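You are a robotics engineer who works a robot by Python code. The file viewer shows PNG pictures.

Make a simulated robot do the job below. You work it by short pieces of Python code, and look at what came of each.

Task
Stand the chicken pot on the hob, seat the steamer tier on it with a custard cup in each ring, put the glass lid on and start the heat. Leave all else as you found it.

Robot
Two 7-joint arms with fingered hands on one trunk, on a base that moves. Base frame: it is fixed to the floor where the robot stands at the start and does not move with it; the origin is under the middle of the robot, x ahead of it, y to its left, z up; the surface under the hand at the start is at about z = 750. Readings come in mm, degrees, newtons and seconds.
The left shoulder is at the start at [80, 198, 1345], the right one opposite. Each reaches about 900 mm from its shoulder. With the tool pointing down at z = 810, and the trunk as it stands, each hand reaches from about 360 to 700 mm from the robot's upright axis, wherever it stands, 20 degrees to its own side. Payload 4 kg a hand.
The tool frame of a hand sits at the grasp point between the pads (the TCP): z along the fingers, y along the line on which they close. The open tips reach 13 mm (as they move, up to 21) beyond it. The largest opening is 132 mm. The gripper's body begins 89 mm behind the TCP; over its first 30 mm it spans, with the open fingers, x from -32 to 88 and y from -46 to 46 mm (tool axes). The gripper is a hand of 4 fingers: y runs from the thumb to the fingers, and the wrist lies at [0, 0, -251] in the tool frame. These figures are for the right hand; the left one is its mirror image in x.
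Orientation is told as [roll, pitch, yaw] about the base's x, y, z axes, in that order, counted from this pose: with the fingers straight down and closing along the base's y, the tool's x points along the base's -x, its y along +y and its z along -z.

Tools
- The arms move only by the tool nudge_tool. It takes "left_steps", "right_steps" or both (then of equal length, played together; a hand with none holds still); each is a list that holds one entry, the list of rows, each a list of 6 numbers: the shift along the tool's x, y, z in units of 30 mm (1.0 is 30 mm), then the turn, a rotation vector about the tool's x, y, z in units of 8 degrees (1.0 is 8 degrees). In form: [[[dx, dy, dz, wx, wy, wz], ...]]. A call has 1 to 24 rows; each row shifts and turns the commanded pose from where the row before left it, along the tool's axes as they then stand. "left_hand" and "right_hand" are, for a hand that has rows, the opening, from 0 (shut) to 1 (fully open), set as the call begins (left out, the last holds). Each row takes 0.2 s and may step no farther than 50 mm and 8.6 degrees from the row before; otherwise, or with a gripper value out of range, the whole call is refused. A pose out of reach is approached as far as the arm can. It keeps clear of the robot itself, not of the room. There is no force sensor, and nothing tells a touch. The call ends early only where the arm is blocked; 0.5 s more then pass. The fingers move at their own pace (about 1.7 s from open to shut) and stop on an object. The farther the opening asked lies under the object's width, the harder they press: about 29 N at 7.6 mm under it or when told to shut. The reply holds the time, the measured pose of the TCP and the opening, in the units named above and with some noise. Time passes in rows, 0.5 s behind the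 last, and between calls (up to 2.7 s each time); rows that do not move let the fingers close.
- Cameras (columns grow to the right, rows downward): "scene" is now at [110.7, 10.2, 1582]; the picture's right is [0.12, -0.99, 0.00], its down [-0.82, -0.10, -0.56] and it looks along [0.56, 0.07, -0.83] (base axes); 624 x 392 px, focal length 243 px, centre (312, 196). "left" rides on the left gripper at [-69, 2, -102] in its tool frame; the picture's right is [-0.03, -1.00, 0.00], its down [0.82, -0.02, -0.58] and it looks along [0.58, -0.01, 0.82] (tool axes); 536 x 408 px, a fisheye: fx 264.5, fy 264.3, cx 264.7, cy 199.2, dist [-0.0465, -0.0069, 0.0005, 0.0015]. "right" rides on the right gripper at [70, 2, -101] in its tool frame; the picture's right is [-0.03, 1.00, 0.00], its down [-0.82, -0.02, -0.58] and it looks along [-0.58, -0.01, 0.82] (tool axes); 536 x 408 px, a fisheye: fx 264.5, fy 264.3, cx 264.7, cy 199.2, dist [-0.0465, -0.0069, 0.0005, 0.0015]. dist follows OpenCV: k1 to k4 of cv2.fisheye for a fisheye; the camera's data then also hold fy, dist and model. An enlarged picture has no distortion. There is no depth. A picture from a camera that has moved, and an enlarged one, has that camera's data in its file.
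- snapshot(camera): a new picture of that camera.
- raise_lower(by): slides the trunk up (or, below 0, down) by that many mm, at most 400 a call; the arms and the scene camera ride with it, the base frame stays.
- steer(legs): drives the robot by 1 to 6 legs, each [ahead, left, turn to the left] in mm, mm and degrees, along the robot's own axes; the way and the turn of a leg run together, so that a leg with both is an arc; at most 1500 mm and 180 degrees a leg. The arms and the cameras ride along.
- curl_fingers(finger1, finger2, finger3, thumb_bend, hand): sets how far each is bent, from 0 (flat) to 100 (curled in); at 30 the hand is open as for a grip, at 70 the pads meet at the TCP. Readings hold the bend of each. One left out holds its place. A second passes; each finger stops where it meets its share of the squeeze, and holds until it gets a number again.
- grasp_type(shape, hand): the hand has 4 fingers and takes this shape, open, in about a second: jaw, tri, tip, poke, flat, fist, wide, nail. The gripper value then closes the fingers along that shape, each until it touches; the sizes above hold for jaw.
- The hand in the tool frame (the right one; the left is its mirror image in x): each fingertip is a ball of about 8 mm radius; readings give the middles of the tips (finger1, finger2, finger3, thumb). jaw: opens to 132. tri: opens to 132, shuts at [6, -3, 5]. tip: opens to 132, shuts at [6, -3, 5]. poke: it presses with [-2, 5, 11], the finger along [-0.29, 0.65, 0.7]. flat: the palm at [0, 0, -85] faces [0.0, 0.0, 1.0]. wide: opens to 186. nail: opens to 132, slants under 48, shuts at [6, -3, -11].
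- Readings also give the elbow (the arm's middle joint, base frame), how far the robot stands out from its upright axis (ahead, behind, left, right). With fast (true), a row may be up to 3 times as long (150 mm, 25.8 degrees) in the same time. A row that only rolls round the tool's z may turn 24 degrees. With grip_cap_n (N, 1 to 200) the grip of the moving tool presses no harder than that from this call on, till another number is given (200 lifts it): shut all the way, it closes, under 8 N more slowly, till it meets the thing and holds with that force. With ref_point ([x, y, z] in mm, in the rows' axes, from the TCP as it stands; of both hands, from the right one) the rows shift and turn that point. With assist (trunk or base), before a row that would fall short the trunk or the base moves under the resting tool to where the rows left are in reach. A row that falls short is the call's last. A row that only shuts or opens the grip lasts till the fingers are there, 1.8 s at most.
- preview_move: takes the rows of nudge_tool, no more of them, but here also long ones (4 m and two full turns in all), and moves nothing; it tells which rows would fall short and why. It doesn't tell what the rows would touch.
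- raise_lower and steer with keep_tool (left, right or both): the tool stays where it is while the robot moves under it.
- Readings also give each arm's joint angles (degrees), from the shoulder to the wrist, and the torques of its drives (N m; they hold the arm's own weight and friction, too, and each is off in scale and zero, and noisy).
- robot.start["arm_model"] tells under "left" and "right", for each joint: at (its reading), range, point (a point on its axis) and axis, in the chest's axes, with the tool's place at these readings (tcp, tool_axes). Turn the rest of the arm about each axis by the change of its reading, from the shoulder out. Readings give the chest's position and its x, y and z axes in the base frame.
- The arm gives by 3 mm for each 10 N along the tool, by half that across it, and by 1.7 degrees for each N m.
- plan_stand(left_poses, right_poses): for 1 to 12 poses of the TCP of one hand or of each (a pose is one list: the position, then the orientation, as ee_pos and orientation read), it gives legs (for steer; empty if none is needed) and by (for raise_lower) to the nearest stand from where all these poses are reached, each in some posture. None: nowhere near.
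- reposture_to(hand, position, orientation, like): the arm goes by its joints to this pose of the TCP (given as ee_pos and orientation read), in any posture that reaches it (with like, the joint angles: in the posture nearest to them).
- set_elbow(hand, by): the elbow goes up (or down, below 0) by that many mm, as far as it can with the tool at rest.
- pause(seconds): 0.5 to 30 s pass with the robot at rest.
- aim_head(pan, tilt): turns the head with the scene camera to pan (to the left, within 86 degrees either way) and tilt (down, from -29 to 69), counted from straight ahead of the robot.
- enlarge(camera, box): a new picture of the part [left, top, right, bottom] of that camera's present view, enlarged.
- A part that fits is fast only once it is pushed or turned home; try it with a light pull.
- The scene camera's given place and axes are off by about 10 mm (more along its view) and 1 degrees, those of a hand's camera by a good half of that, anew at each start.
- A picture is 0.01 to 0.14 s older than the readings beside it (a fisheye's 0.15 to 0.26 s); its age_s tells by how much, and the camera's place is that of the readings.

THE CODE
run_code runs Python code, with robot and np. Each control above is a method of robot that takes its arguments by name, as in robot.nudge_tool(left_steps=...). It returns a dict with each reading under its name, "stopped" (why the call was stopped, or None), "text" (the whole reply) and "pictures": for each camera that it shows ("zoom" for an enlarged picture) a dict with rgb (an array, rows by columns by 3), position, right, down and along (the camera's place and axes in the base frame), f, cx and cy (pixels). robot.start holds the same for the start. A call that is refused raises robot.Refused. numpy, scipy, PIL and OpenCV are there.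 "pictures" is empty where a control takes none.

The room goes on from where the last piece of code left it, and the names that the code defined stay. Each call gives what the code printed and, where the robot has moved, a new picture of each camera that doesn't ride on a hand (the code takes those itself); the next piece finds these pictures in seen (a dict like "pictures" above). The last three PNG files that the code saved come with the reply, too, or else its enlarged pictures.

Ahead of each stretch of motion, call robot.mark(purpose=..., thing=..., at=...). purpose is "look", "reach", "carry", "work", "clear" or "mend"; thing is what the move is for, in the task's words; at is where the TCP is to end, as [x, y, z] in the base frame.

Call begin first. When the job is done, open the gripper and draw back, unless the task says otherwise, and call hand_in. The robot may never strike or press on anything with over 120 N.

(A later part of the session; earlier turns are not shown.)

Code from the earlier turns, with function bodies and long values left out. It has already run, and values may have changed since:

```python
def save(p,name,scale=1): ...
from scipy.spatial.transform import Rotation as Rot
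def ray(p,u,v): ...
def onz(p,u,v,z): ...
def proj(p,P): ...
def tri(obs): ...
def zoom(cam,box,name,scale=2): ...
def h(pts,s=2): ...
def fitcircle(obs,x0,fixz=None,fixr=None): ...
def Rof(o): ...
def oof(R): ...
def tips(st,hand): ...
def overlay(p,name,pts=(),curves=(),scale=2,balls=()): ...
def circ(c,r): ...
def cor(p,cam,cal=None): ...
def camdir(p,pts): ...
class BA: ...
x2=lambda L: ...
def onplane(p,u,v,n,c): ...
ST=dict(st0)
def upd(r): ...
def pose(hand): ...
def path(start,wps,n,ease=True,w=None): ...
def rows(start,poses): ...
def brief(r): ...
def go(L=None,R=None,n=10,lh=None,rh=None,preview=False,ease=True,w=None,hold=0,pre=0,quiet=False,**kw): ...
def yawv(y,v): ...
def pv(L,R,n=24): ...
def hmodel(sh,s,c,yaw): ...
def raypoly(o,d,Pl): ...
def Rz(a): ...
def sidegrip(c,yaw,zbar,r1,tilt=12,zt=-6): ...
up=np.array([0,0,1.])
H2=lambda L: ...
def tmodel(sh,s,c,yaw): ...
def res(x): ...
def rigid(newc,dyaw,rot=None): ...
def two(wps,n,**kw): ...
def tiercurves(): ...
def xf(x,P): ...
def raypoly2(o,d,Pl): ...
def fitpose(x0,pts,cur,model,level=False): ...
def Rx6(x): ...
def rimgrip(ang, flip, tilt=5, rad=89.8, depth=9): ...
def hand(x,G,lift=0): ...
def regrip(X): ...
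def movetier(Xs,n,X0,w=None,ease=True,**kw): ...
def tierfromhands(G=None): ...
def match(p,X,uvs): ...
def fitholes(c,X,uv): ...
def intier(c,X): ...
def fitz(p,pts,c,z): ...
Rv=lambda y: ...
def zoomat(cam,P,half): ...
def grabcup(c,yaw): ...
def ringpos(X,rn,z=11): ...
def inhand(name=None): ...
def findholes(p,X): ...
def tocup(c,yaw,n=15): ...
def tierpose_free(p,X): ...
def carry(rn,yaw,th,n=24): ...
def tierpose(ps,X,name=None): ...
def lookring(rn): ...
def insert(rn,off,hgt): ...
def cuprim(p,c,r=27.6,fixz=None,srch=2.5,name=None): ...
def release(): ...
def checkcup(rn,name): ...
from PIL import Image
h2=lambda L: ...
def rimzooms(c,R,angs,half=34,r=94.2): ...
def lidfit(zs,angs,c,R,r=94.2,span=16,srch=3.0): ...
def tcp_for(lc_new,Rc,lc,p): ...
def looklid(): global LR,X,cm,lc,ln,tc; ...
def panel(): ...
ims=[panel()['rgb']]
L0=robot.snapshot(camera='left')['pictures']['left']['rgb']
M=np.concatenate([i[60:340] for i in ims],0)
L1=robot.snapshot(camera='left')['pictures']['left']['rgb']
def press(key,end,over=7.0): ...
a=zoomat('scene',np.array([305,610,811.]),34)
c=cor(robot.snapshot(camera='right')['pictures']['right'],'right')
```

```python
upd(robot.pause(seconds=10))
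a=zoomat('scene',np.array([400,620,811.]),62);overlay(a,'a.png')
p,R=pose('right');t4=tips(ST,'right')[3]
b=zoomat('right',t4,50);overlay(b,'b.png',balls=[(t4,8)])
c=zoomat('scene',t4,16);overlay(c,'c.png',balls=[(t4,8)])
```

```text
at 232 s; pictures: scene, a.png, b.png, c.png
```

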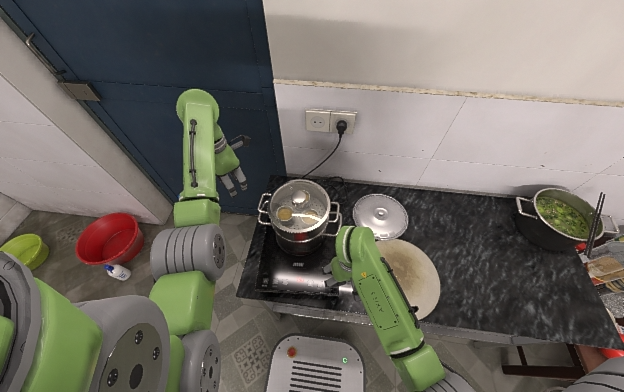

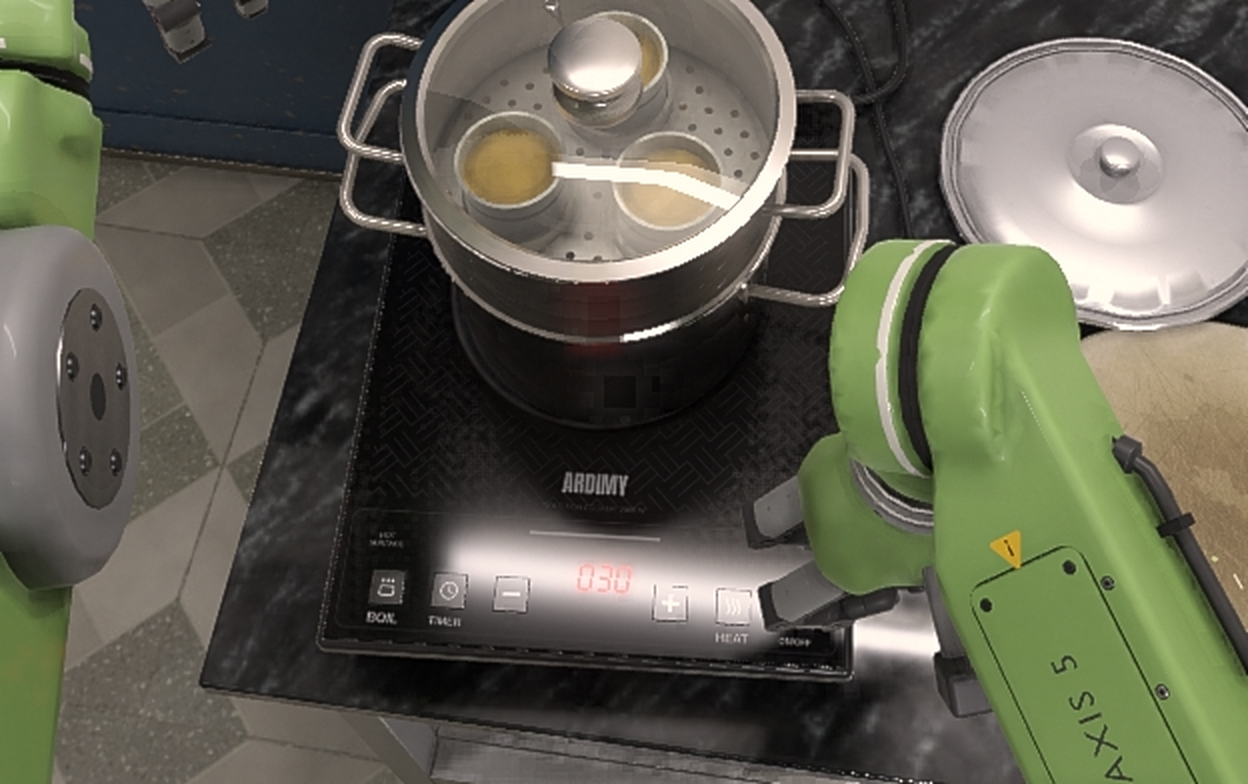

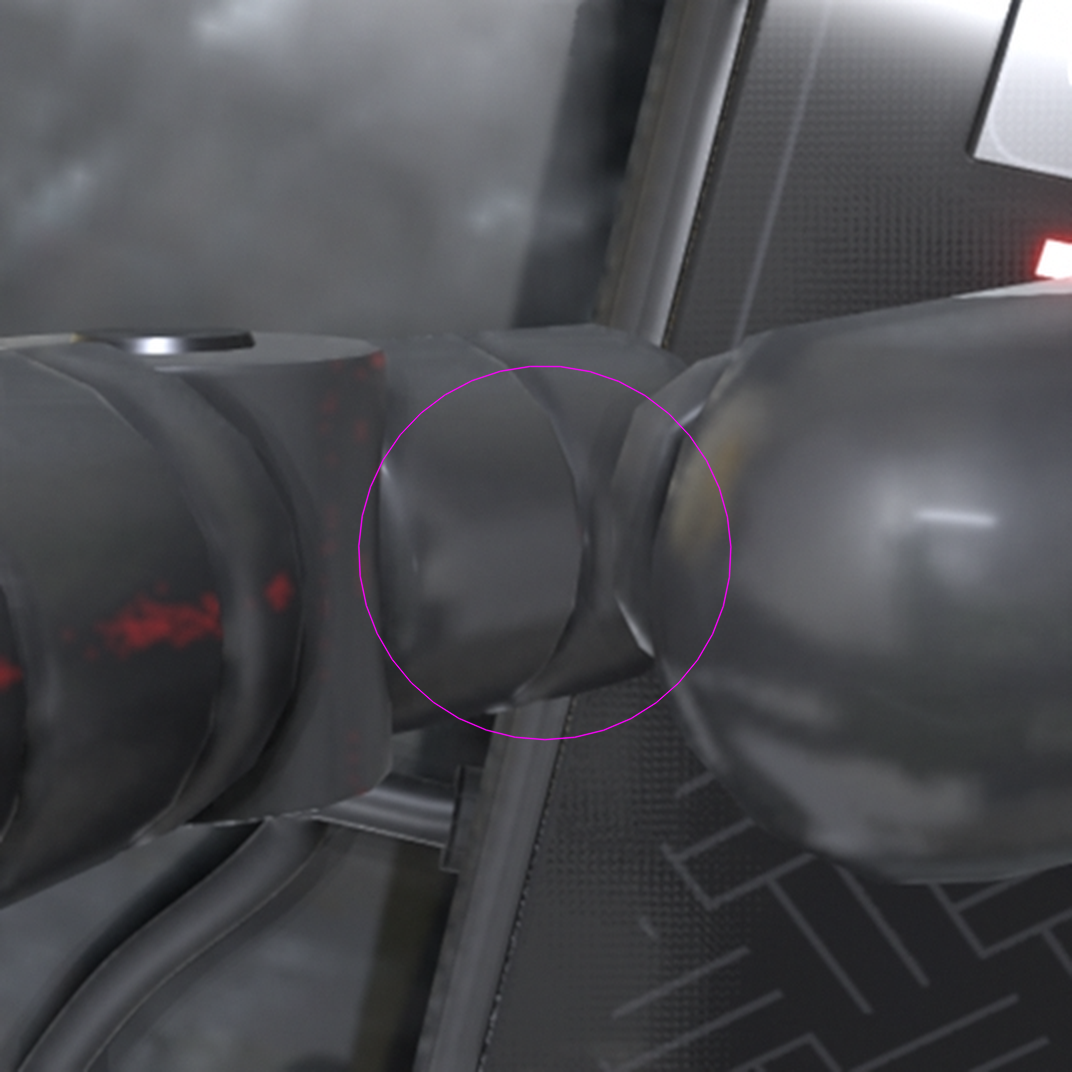

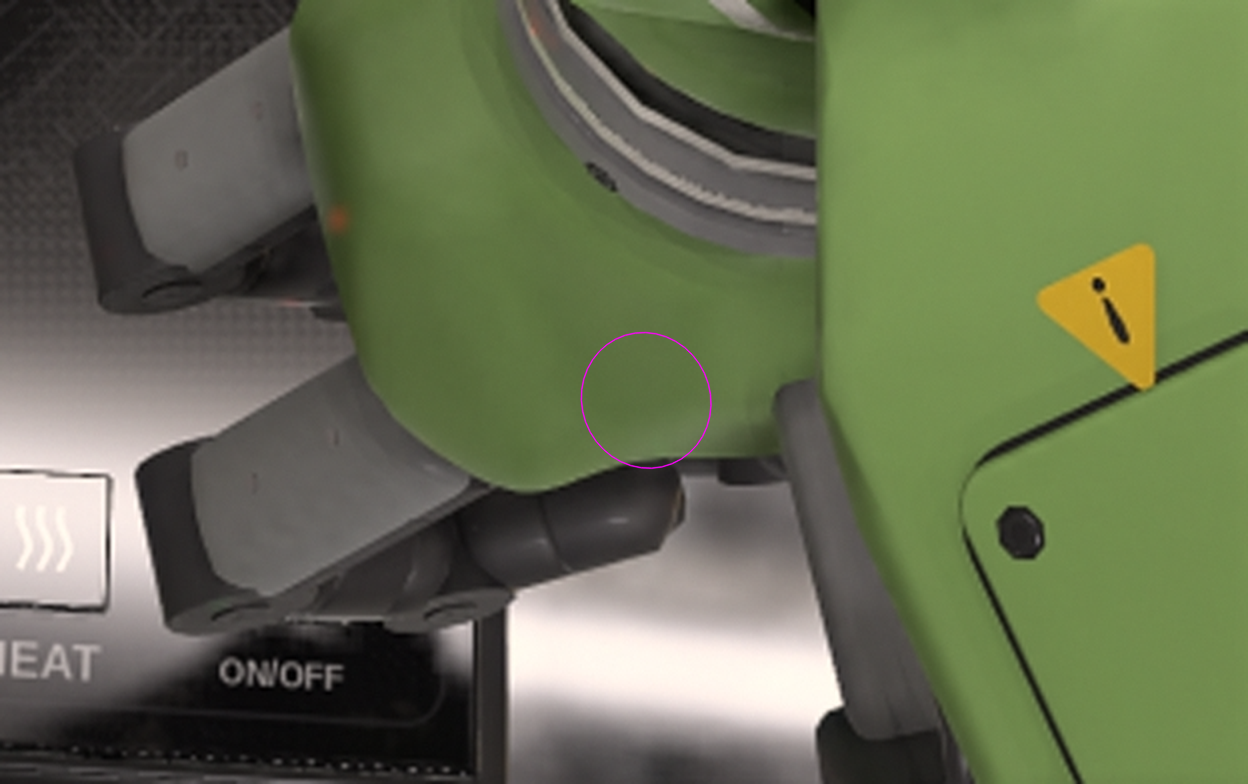

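```python
robot.mark(purpose='mend',thing='HEAT key of the hob',at=[291,505,840])
r=upd(robot.curl_fingers(finger1=0,thumb_bend=60,hand='right'))
print(ST['t'],ST['right_fingertips'],ST['right_bend'],ST['right_ee_pos'])
c=cor(robot.snapshot(camera='right')['pictures']['right'],'right');overlay(c,'a.png',balls=[(q,8) for q in tips(ST,'right')])
c=zoomat('scene',tips(ST,'right')[0],26);overlay(c,'b.png',balls=[(q,8) for q in tips(ST,'right')])
```

```text
233.5 [[18.0, 30.1, -17.6], [-17.7, 11.3, -32.7], [-18.3, -11.2, -33.3], [18.7, -35.2, 9.6]] [62.0, 81.0, 81.0, 33.0] [297.3, 475.3, 895.4]
at 233 s; pictures: scene, a.png, b.png
```

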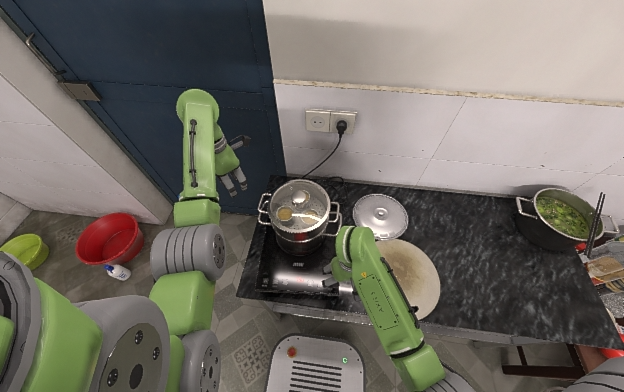

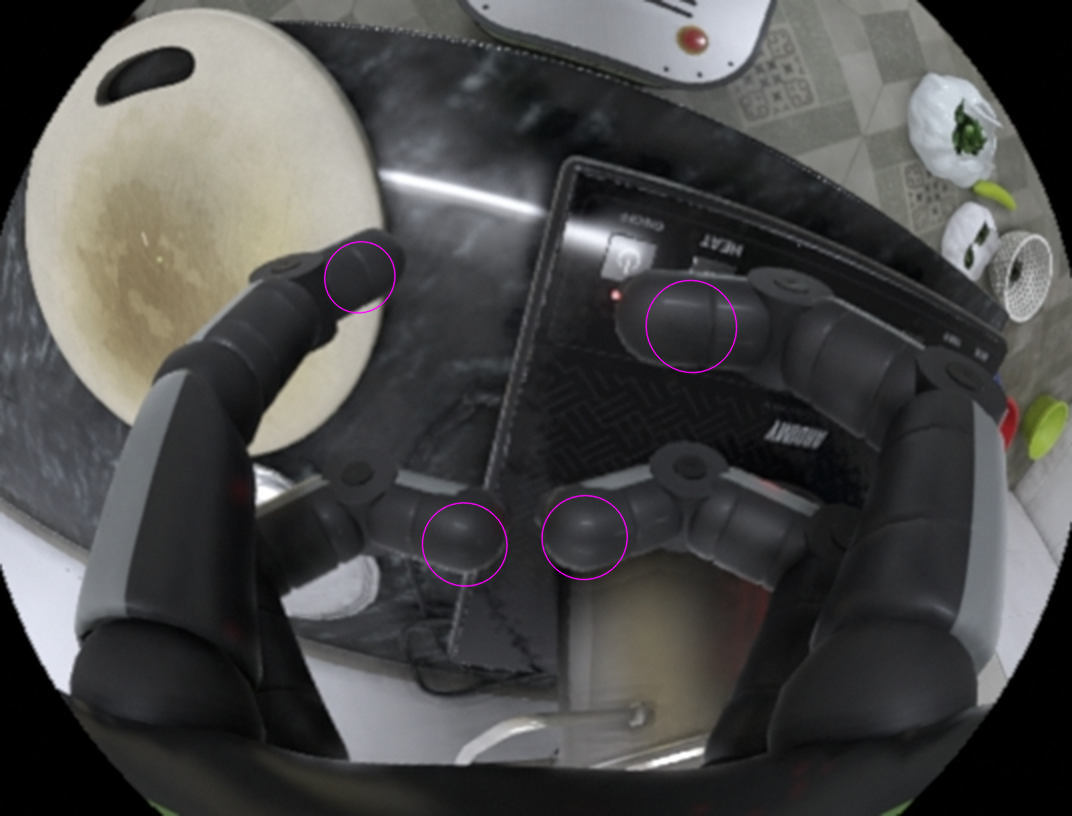

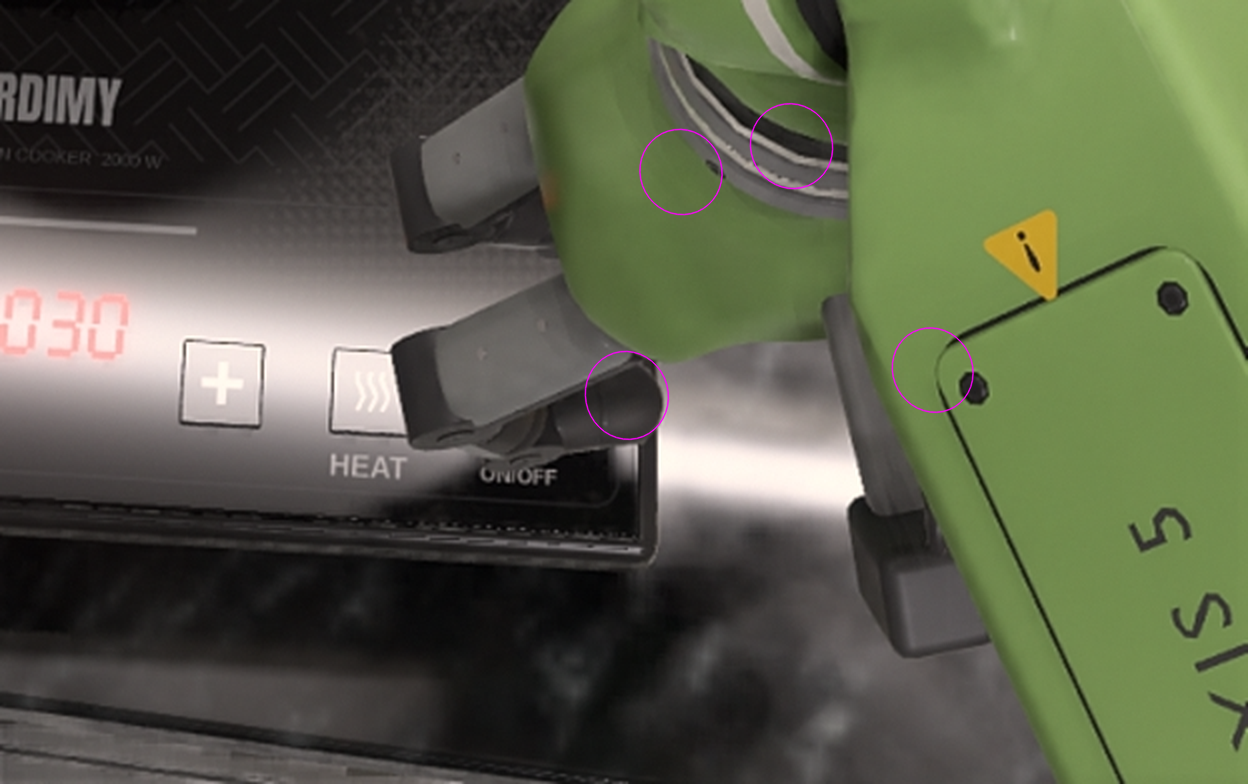

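```python
upd(robot.pause(seconds=2.5))
print(ST['t'],ST['right_fingertips'],ST['right_bend'],ST['right_ee_pos'])
c=cor(robot.snapshot(camera='right')['pictures']['right'],'right');overlay(c,'a.png',balls=[(q,8) for q in tips(ST,'right')])
c=zoomat('scene',tips(ST,'right')[0],26);overlay(c,'b.png',balls=[(q,8) for q in tips(ST,'right')])
```

```text
236.0 [[18.0, 66.9, -0.7], [-17.7, 11.3, -32.7], [-18.3, -11.2, -33.3], [18.2, -16.7, -2.8]] [34.0, 81.0, 81.0, 41.0] [297.3, 475.3, 895.4]
at 236 s; pictures: scene, a.png, b.png
```

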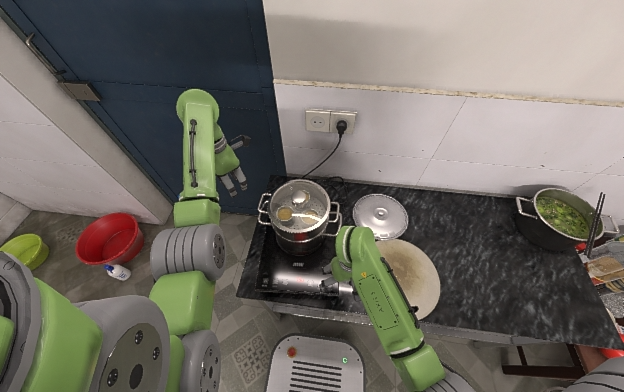

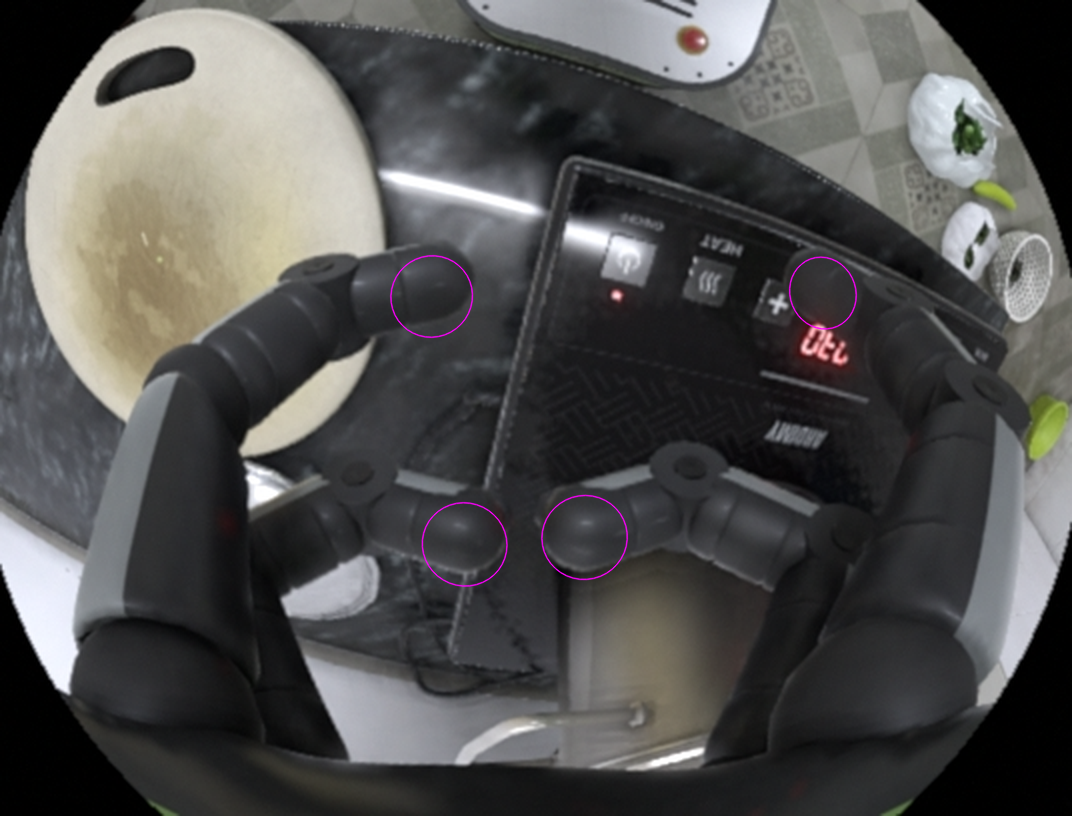

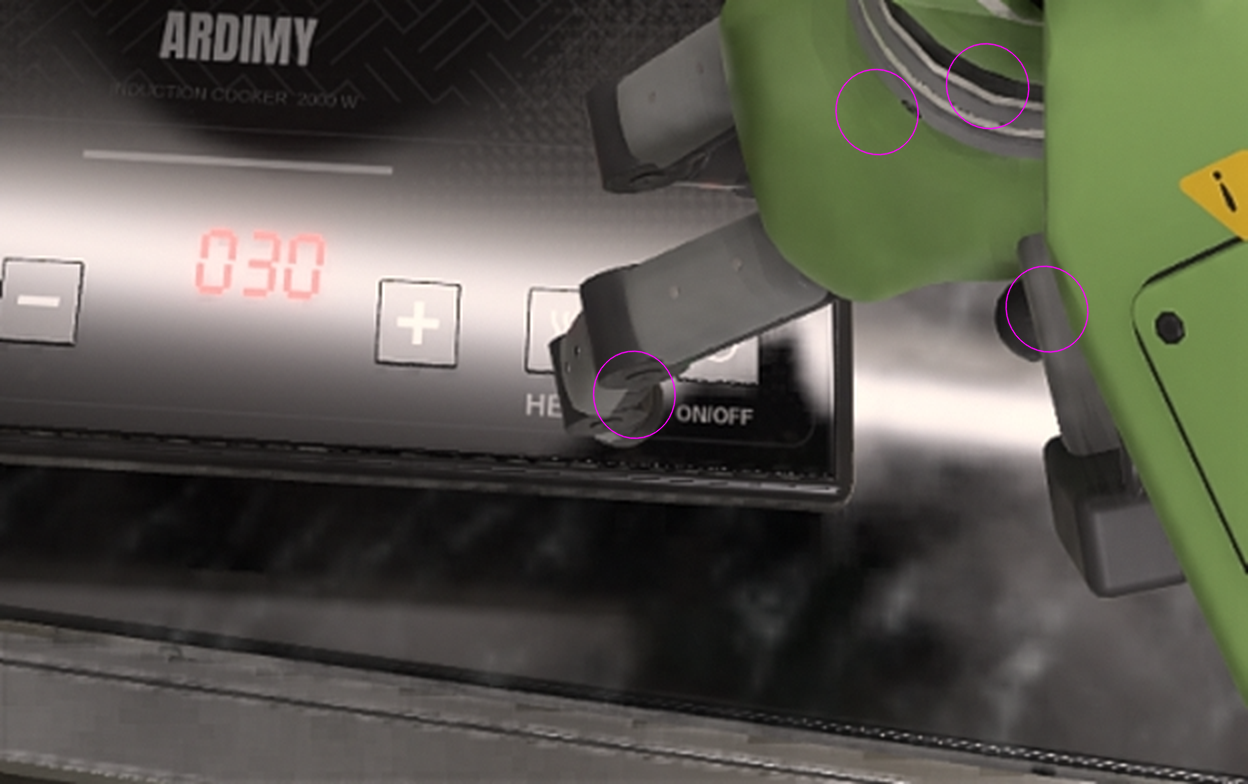

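```python
zp3=zoomat('right',np.array([305,555,811.]),70);overlay(zp3,'a.png')
zp4=zoomat('right',np.array([293,546,811.]),22);overlay(zp4,'b.png')
upd(robot.pause(seconds=3.5))
print(ST['t'],ST['right_fingertips'],ST['right_bend'],ST['right_ee_pos'])
c=cor(robot.snapshot(camera='right')['pictures']['right'],'right');overlay(c,'c.png',balls=[(q,8) for q in tips(ST,'right')])
```

```text
239.5 [[18.1, 102.4, -12.2], [-17.7, 11.3, -32.7], [-18.3, -11.2, -33.3], [17.6, -11.4, -8.1]] [0.0, 81.0, 81.0, 63.0] [297.3, 475.3, 895.4]
at 239 s; pictures: scene, a.png, b.png, c.png
```

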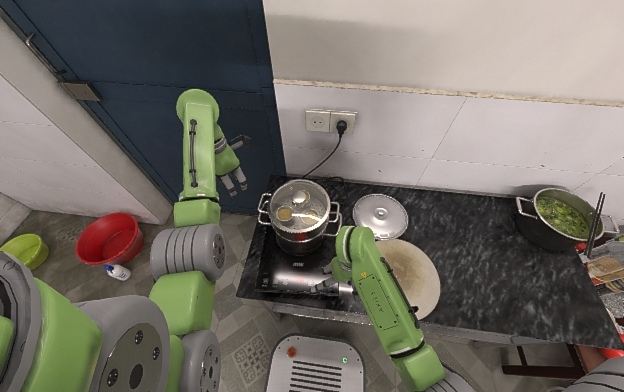

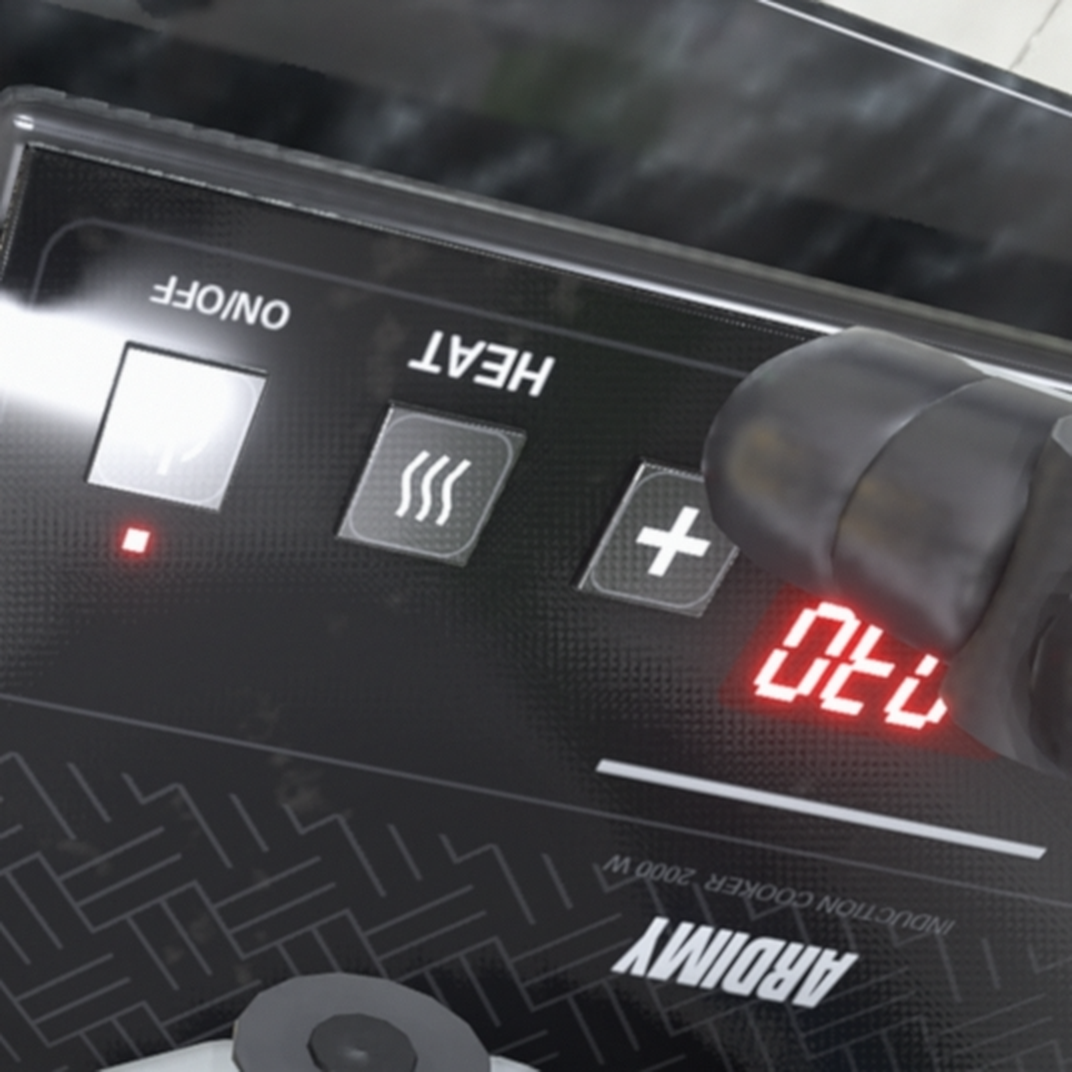

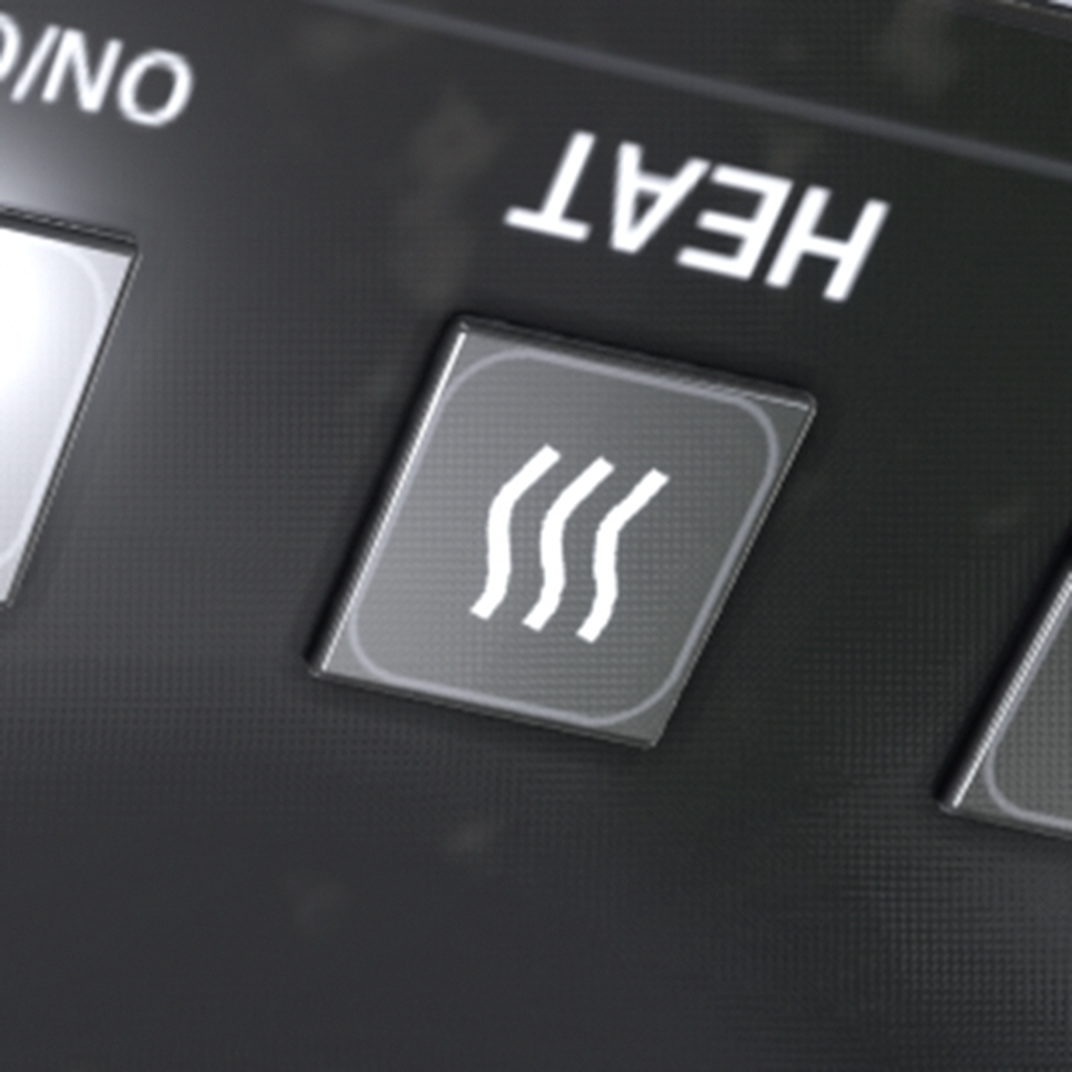

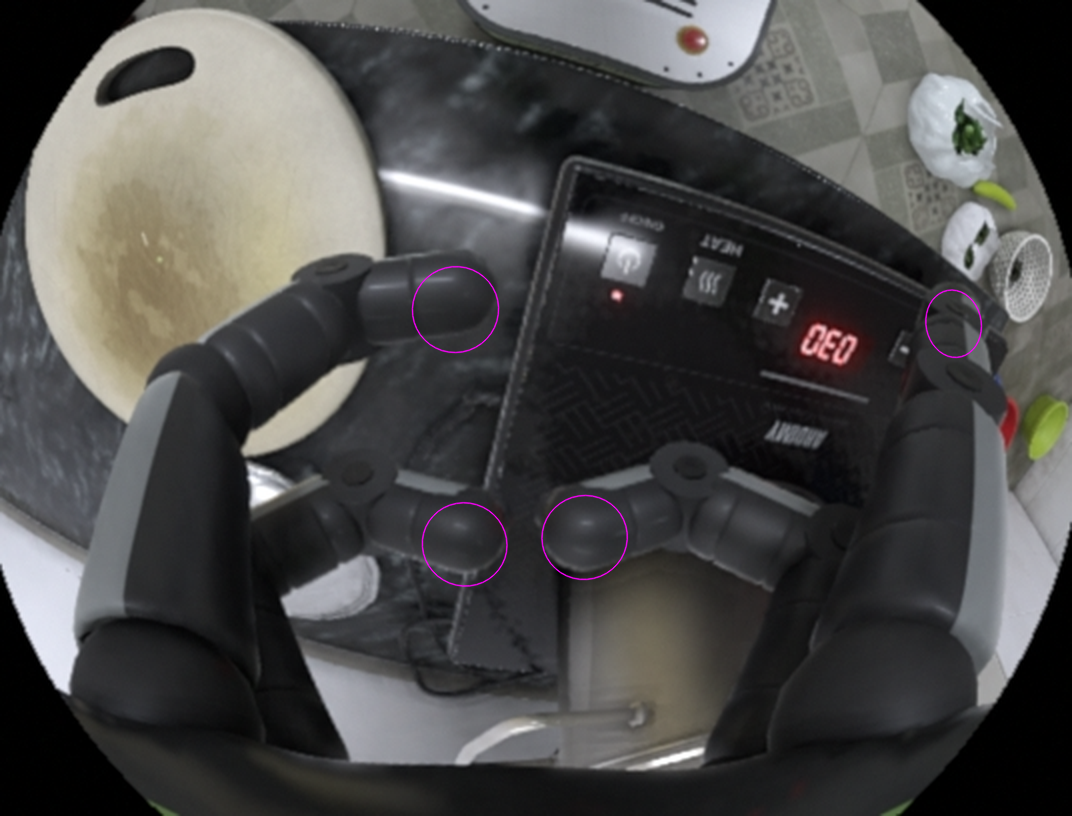

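```python
upd(robot.curl_fingers(finger1=33,hand='right'))
Rt=Rv(15)@Rot.from_rotvec([np.radians(10),0,0]).as_matrix()
print(Rt@np.array([0,1,0]))
f1=np.array([18,68,-0.7])
pe=np.array([290.5,546.5,838])-Rt@f1;print(pe,[ (pe+Rt@np.array(t_)).round(1) for t_ in ST['right_fingertips'][1:]])
s=pose('right');W=[(pe+[0,0,25],Rt),(pe,Rt)]
t=robot.preview_move(right_steps=[rows(s,path(s,W,9,True,None))])['text'];print(t[:200])
if 'every row' in t and (Rt@np.array([0,1,0]))[2]<0:
    go(R=W,n=9,pre=3,quiet=True)
    print(ST['t'],ST['right_fingertips'],ST['right_bend'],ST['right_ee_pos'],tips(ST,'right'))
    t1=tips(ST,'right')[0]
    zq=zoomat('right',t1-10*up,50);overlay(zq,'a.png',balls=[(t1,8)],pts=[np.array([291,546,809.4])])
    c=zoomat('scene',t1,22);overlay(c,'b.png',balls=[(t1,8)])
```

```text
[-0.3  1.  -0.2]
[325.3 486.4 849.1] [array([338. , 507.2, 879.4]), array([344.3, 486. , 883.9]), array([310.8, 472.3, 859.1])]
every row is in reach
right fingertips at the last pose, as now bent (base frame): [[287.0, 561.0, 832.0], [338.0, 510.0, 878.0], [344.0, 489.0, 882.0], [310.0, 475.0, 858.0]]
243.4 [[17.9, 69.4, 5.0], [-17.7, 11.3, -32.7], [-18.3, -11.2, -33.3], [17.8, -13.1, -7.4]] [33.0, 81.0, 81.0, 62.0] [325.1, 488.9, 848.6] [[290.4 549.5 831.9]
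 [338.  509.6 878.8]
 [344.3 488.4 883.3]
 [310.9 473.1 858.2]]
at 243 s; pictures: scene, a.png, b.png
```

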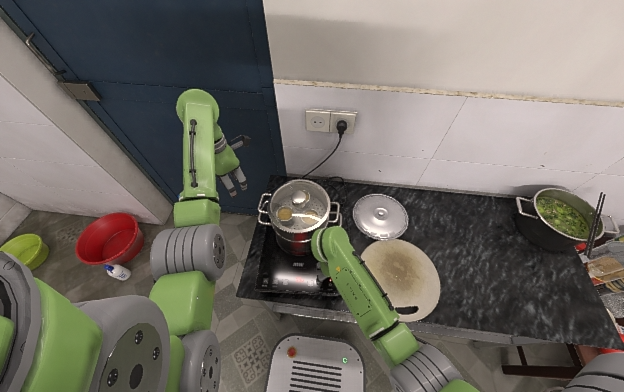

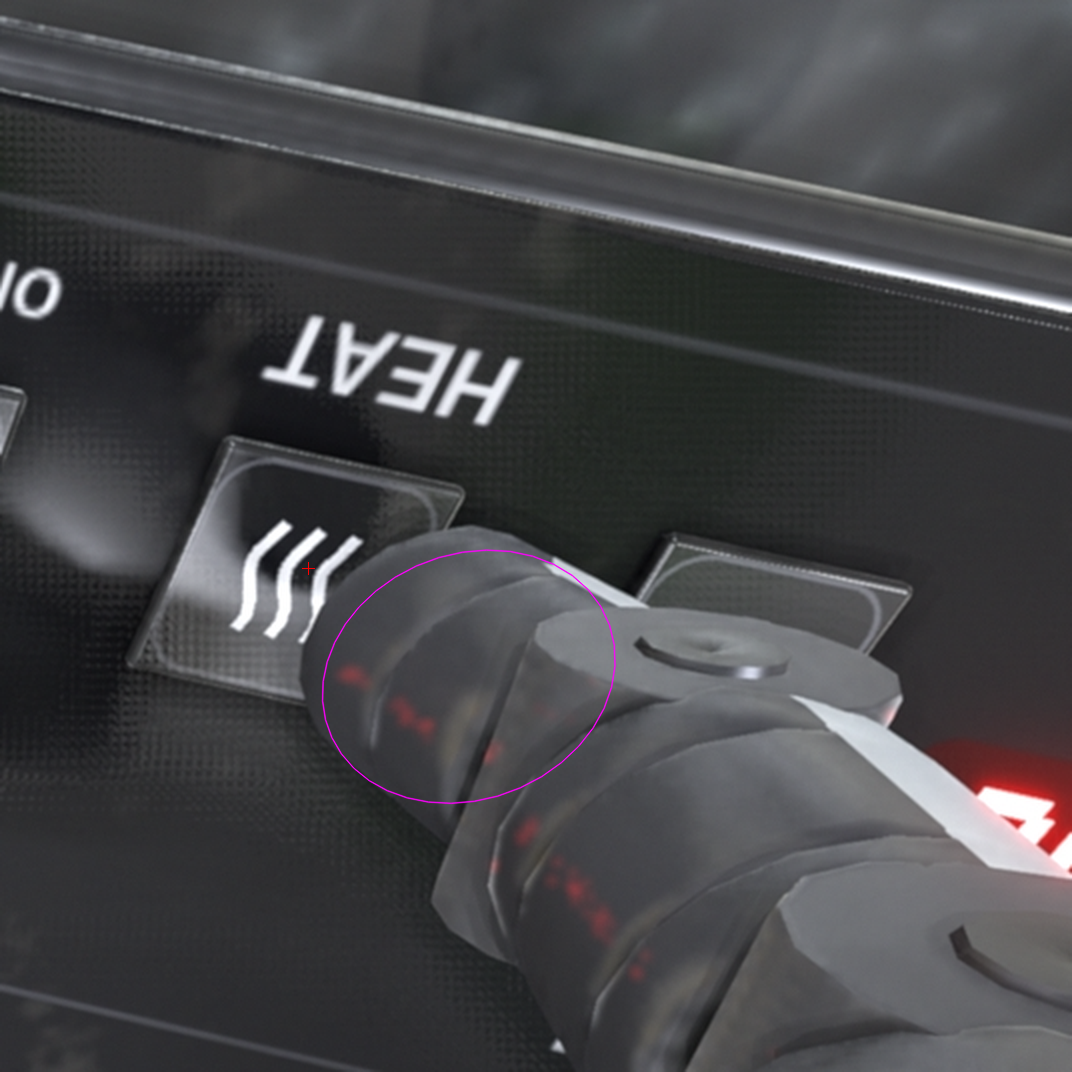

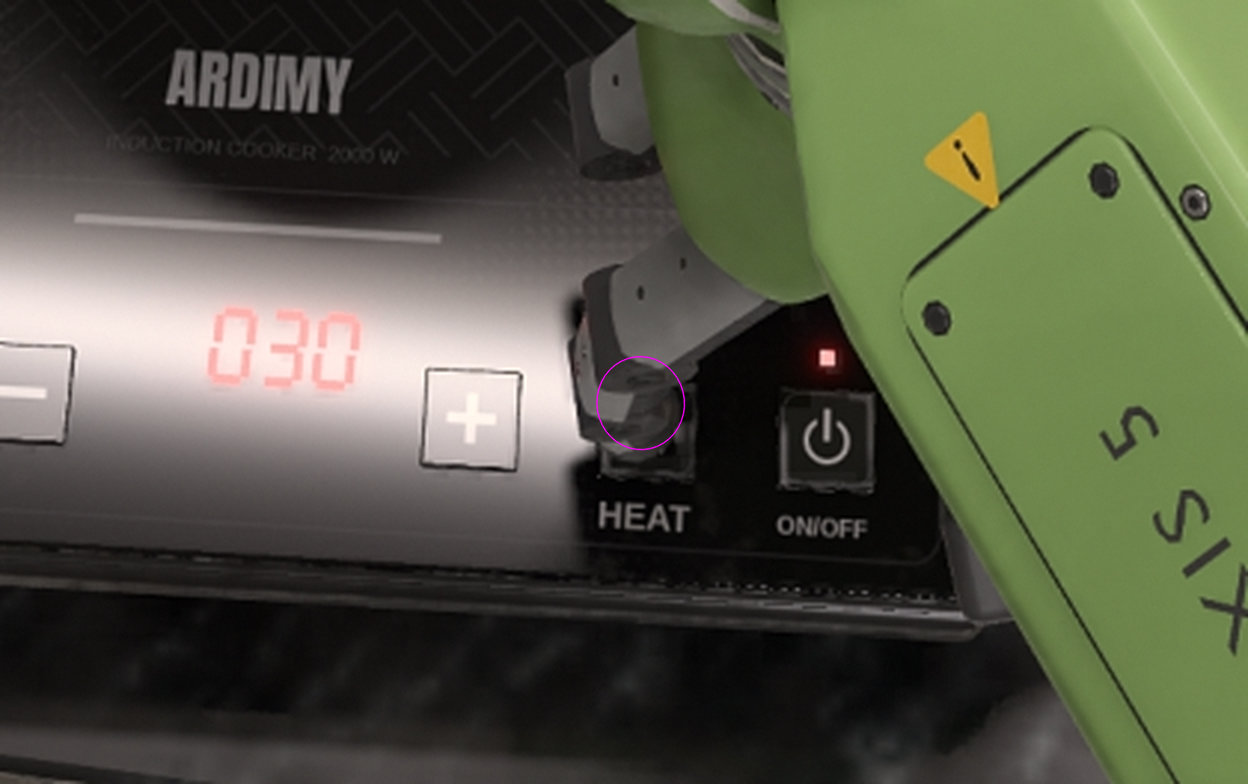

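```python
p,R=pose('right')
zq0=zoomat('right',np.array([291,546,809.4]),30)
robot.mark(purpose='work',thing='HEAT key of the hob',at=(p+[1.3,-3,-15.5]).tolist())
seq=[p+[1.3,-3,-4],p+[1.3,-3,-10],p+[1.3,-3,-15.5]]
r=upd(robot.nudge_tool(right_steps=[rows((p,R),[(q,R) for q in seq])]))
print(ST['t'],ST['stopped'],ST['right_ee_pos'],p+[1.3,-3,-15.5],ST['right_fingertips'][0],tips(ST,'right')[0],ST['right_joint torques'])
t1=tips(ST,'right')[0]
zq1=zoomat('right',np.array([291,546,809.4]),30);overlay(zq1,'b.png');overlay(zq0,'a.png')
c=zoomat('scene',np.array([300,600,811.]),34);overlay(c,'c.png')
```

```text
244.5 None [326.3, 486.8, 835.9] [326.4 485.9 833.1] [18.4, 68.2, 4.6] [291.2 546.4 821. ] [0.15, 6.01, 7.59, 3.71, -0.16, -0.54, 0.13]
at 244 s; pictures: scene, b.png, a.png, c.png
```

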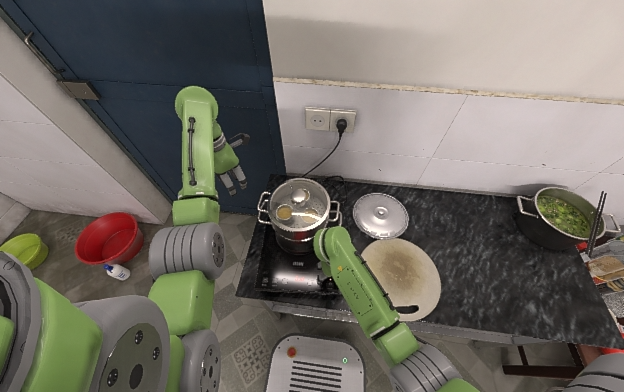

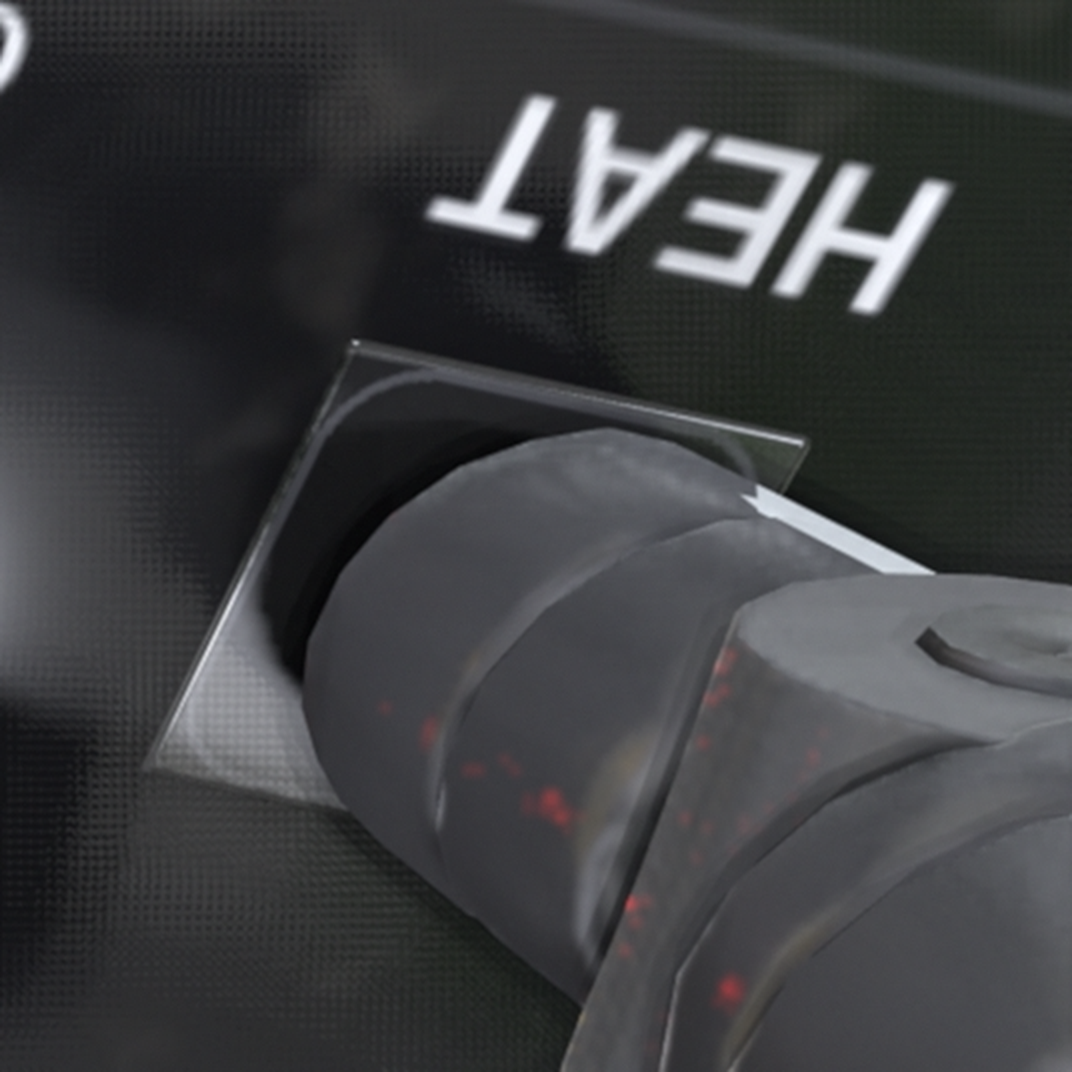

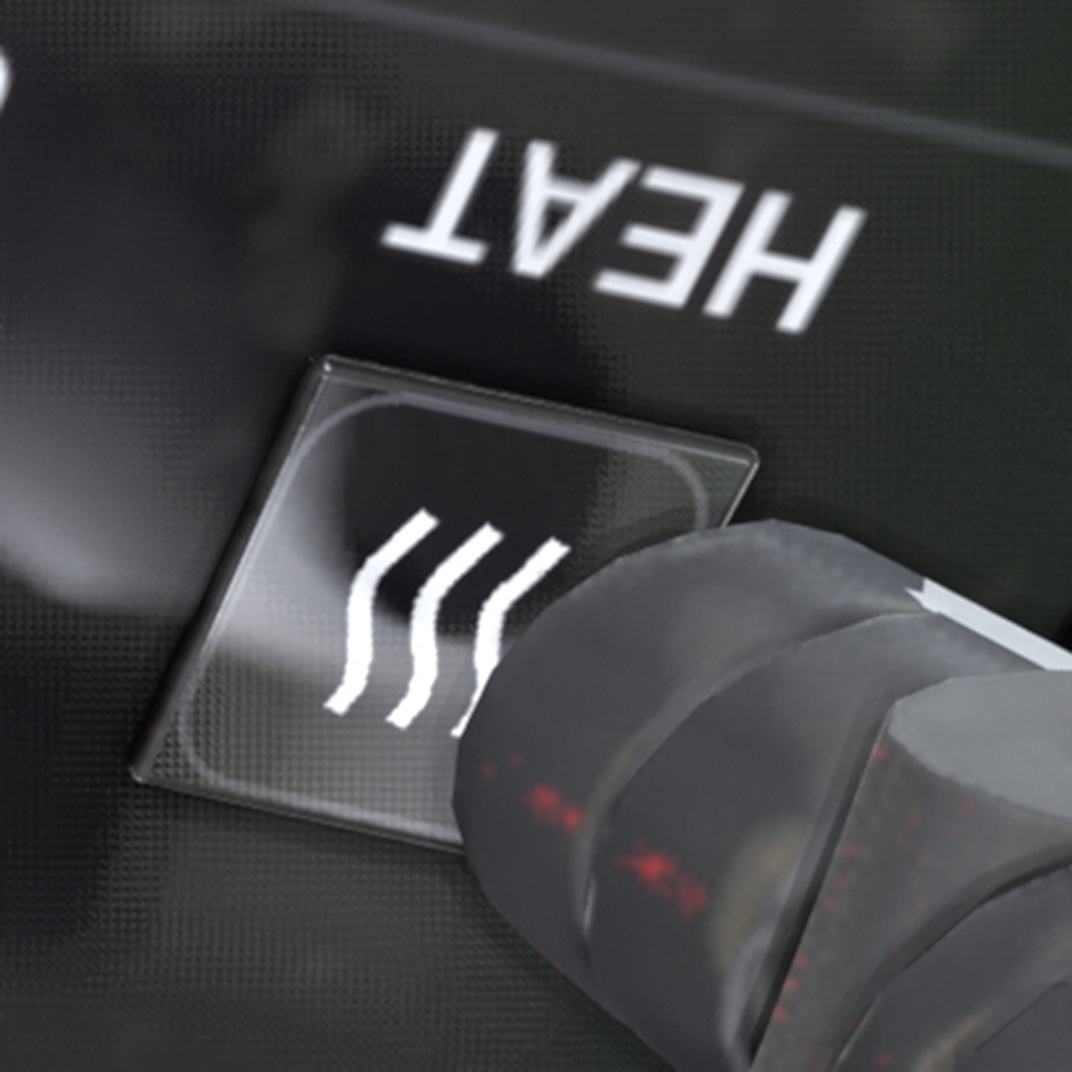

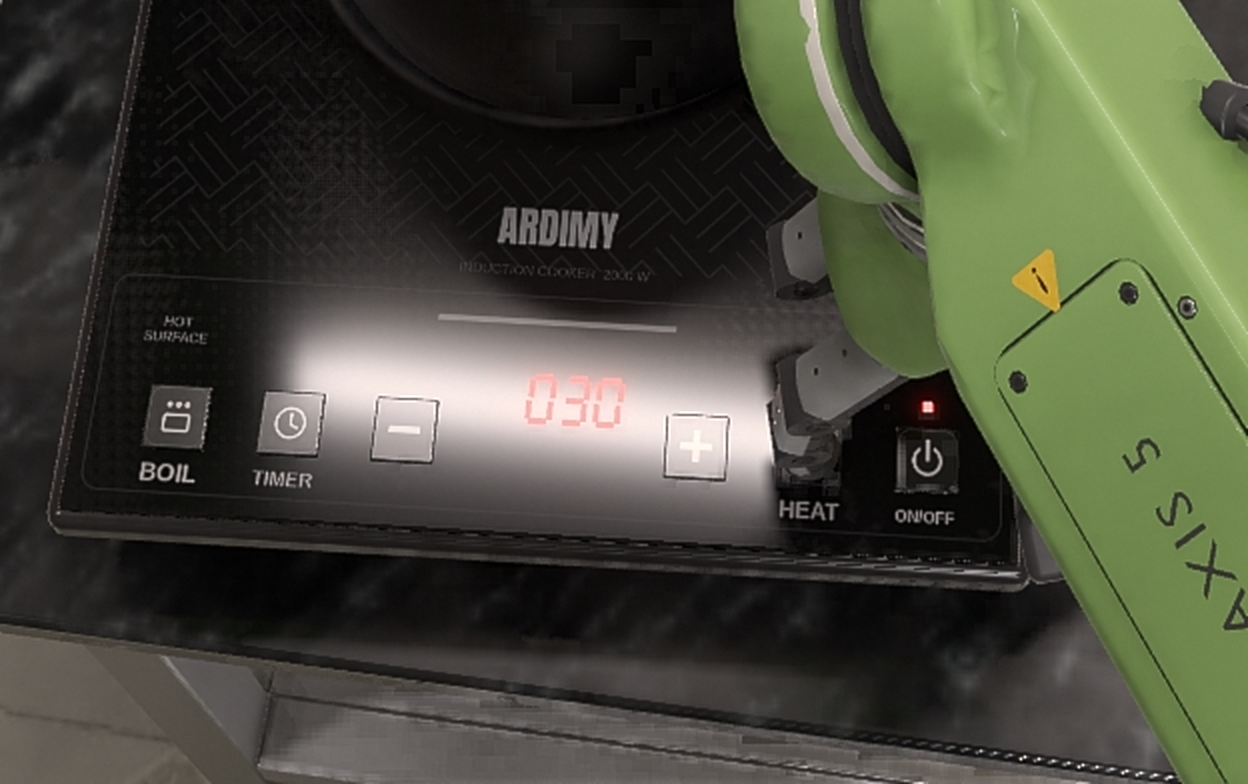

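```python
p,R=pose('right')
r=upd(robot.nudge_tool(right_steps=[rows((p,R),[(p-3.5*up,R)])+[[0]*6]*10]))
print(ST['t'],ST['stopped'],ST['right_ee_pos'],ST['right_fingertips'][0],tips(ST,'right')[0],ST['right_joint torques'])
zq2=zoomat('right',np.array([291,546,809.4]),30);overlay(zq2,'a.png')
c=zoomat('scene',np.array([400,620,811.]),62);overlay(c,'b.png')
```

```text
246.8 None [327.1, 487.3, 833.2] [17.9, 69.4, 4.4] [291.8 548.3 819.5] [-0.83, 4.8, 6.26, 2.55, 0.07, -0.55, 0.25]
at 247 s; pictures: scene, a.png, b.png
```

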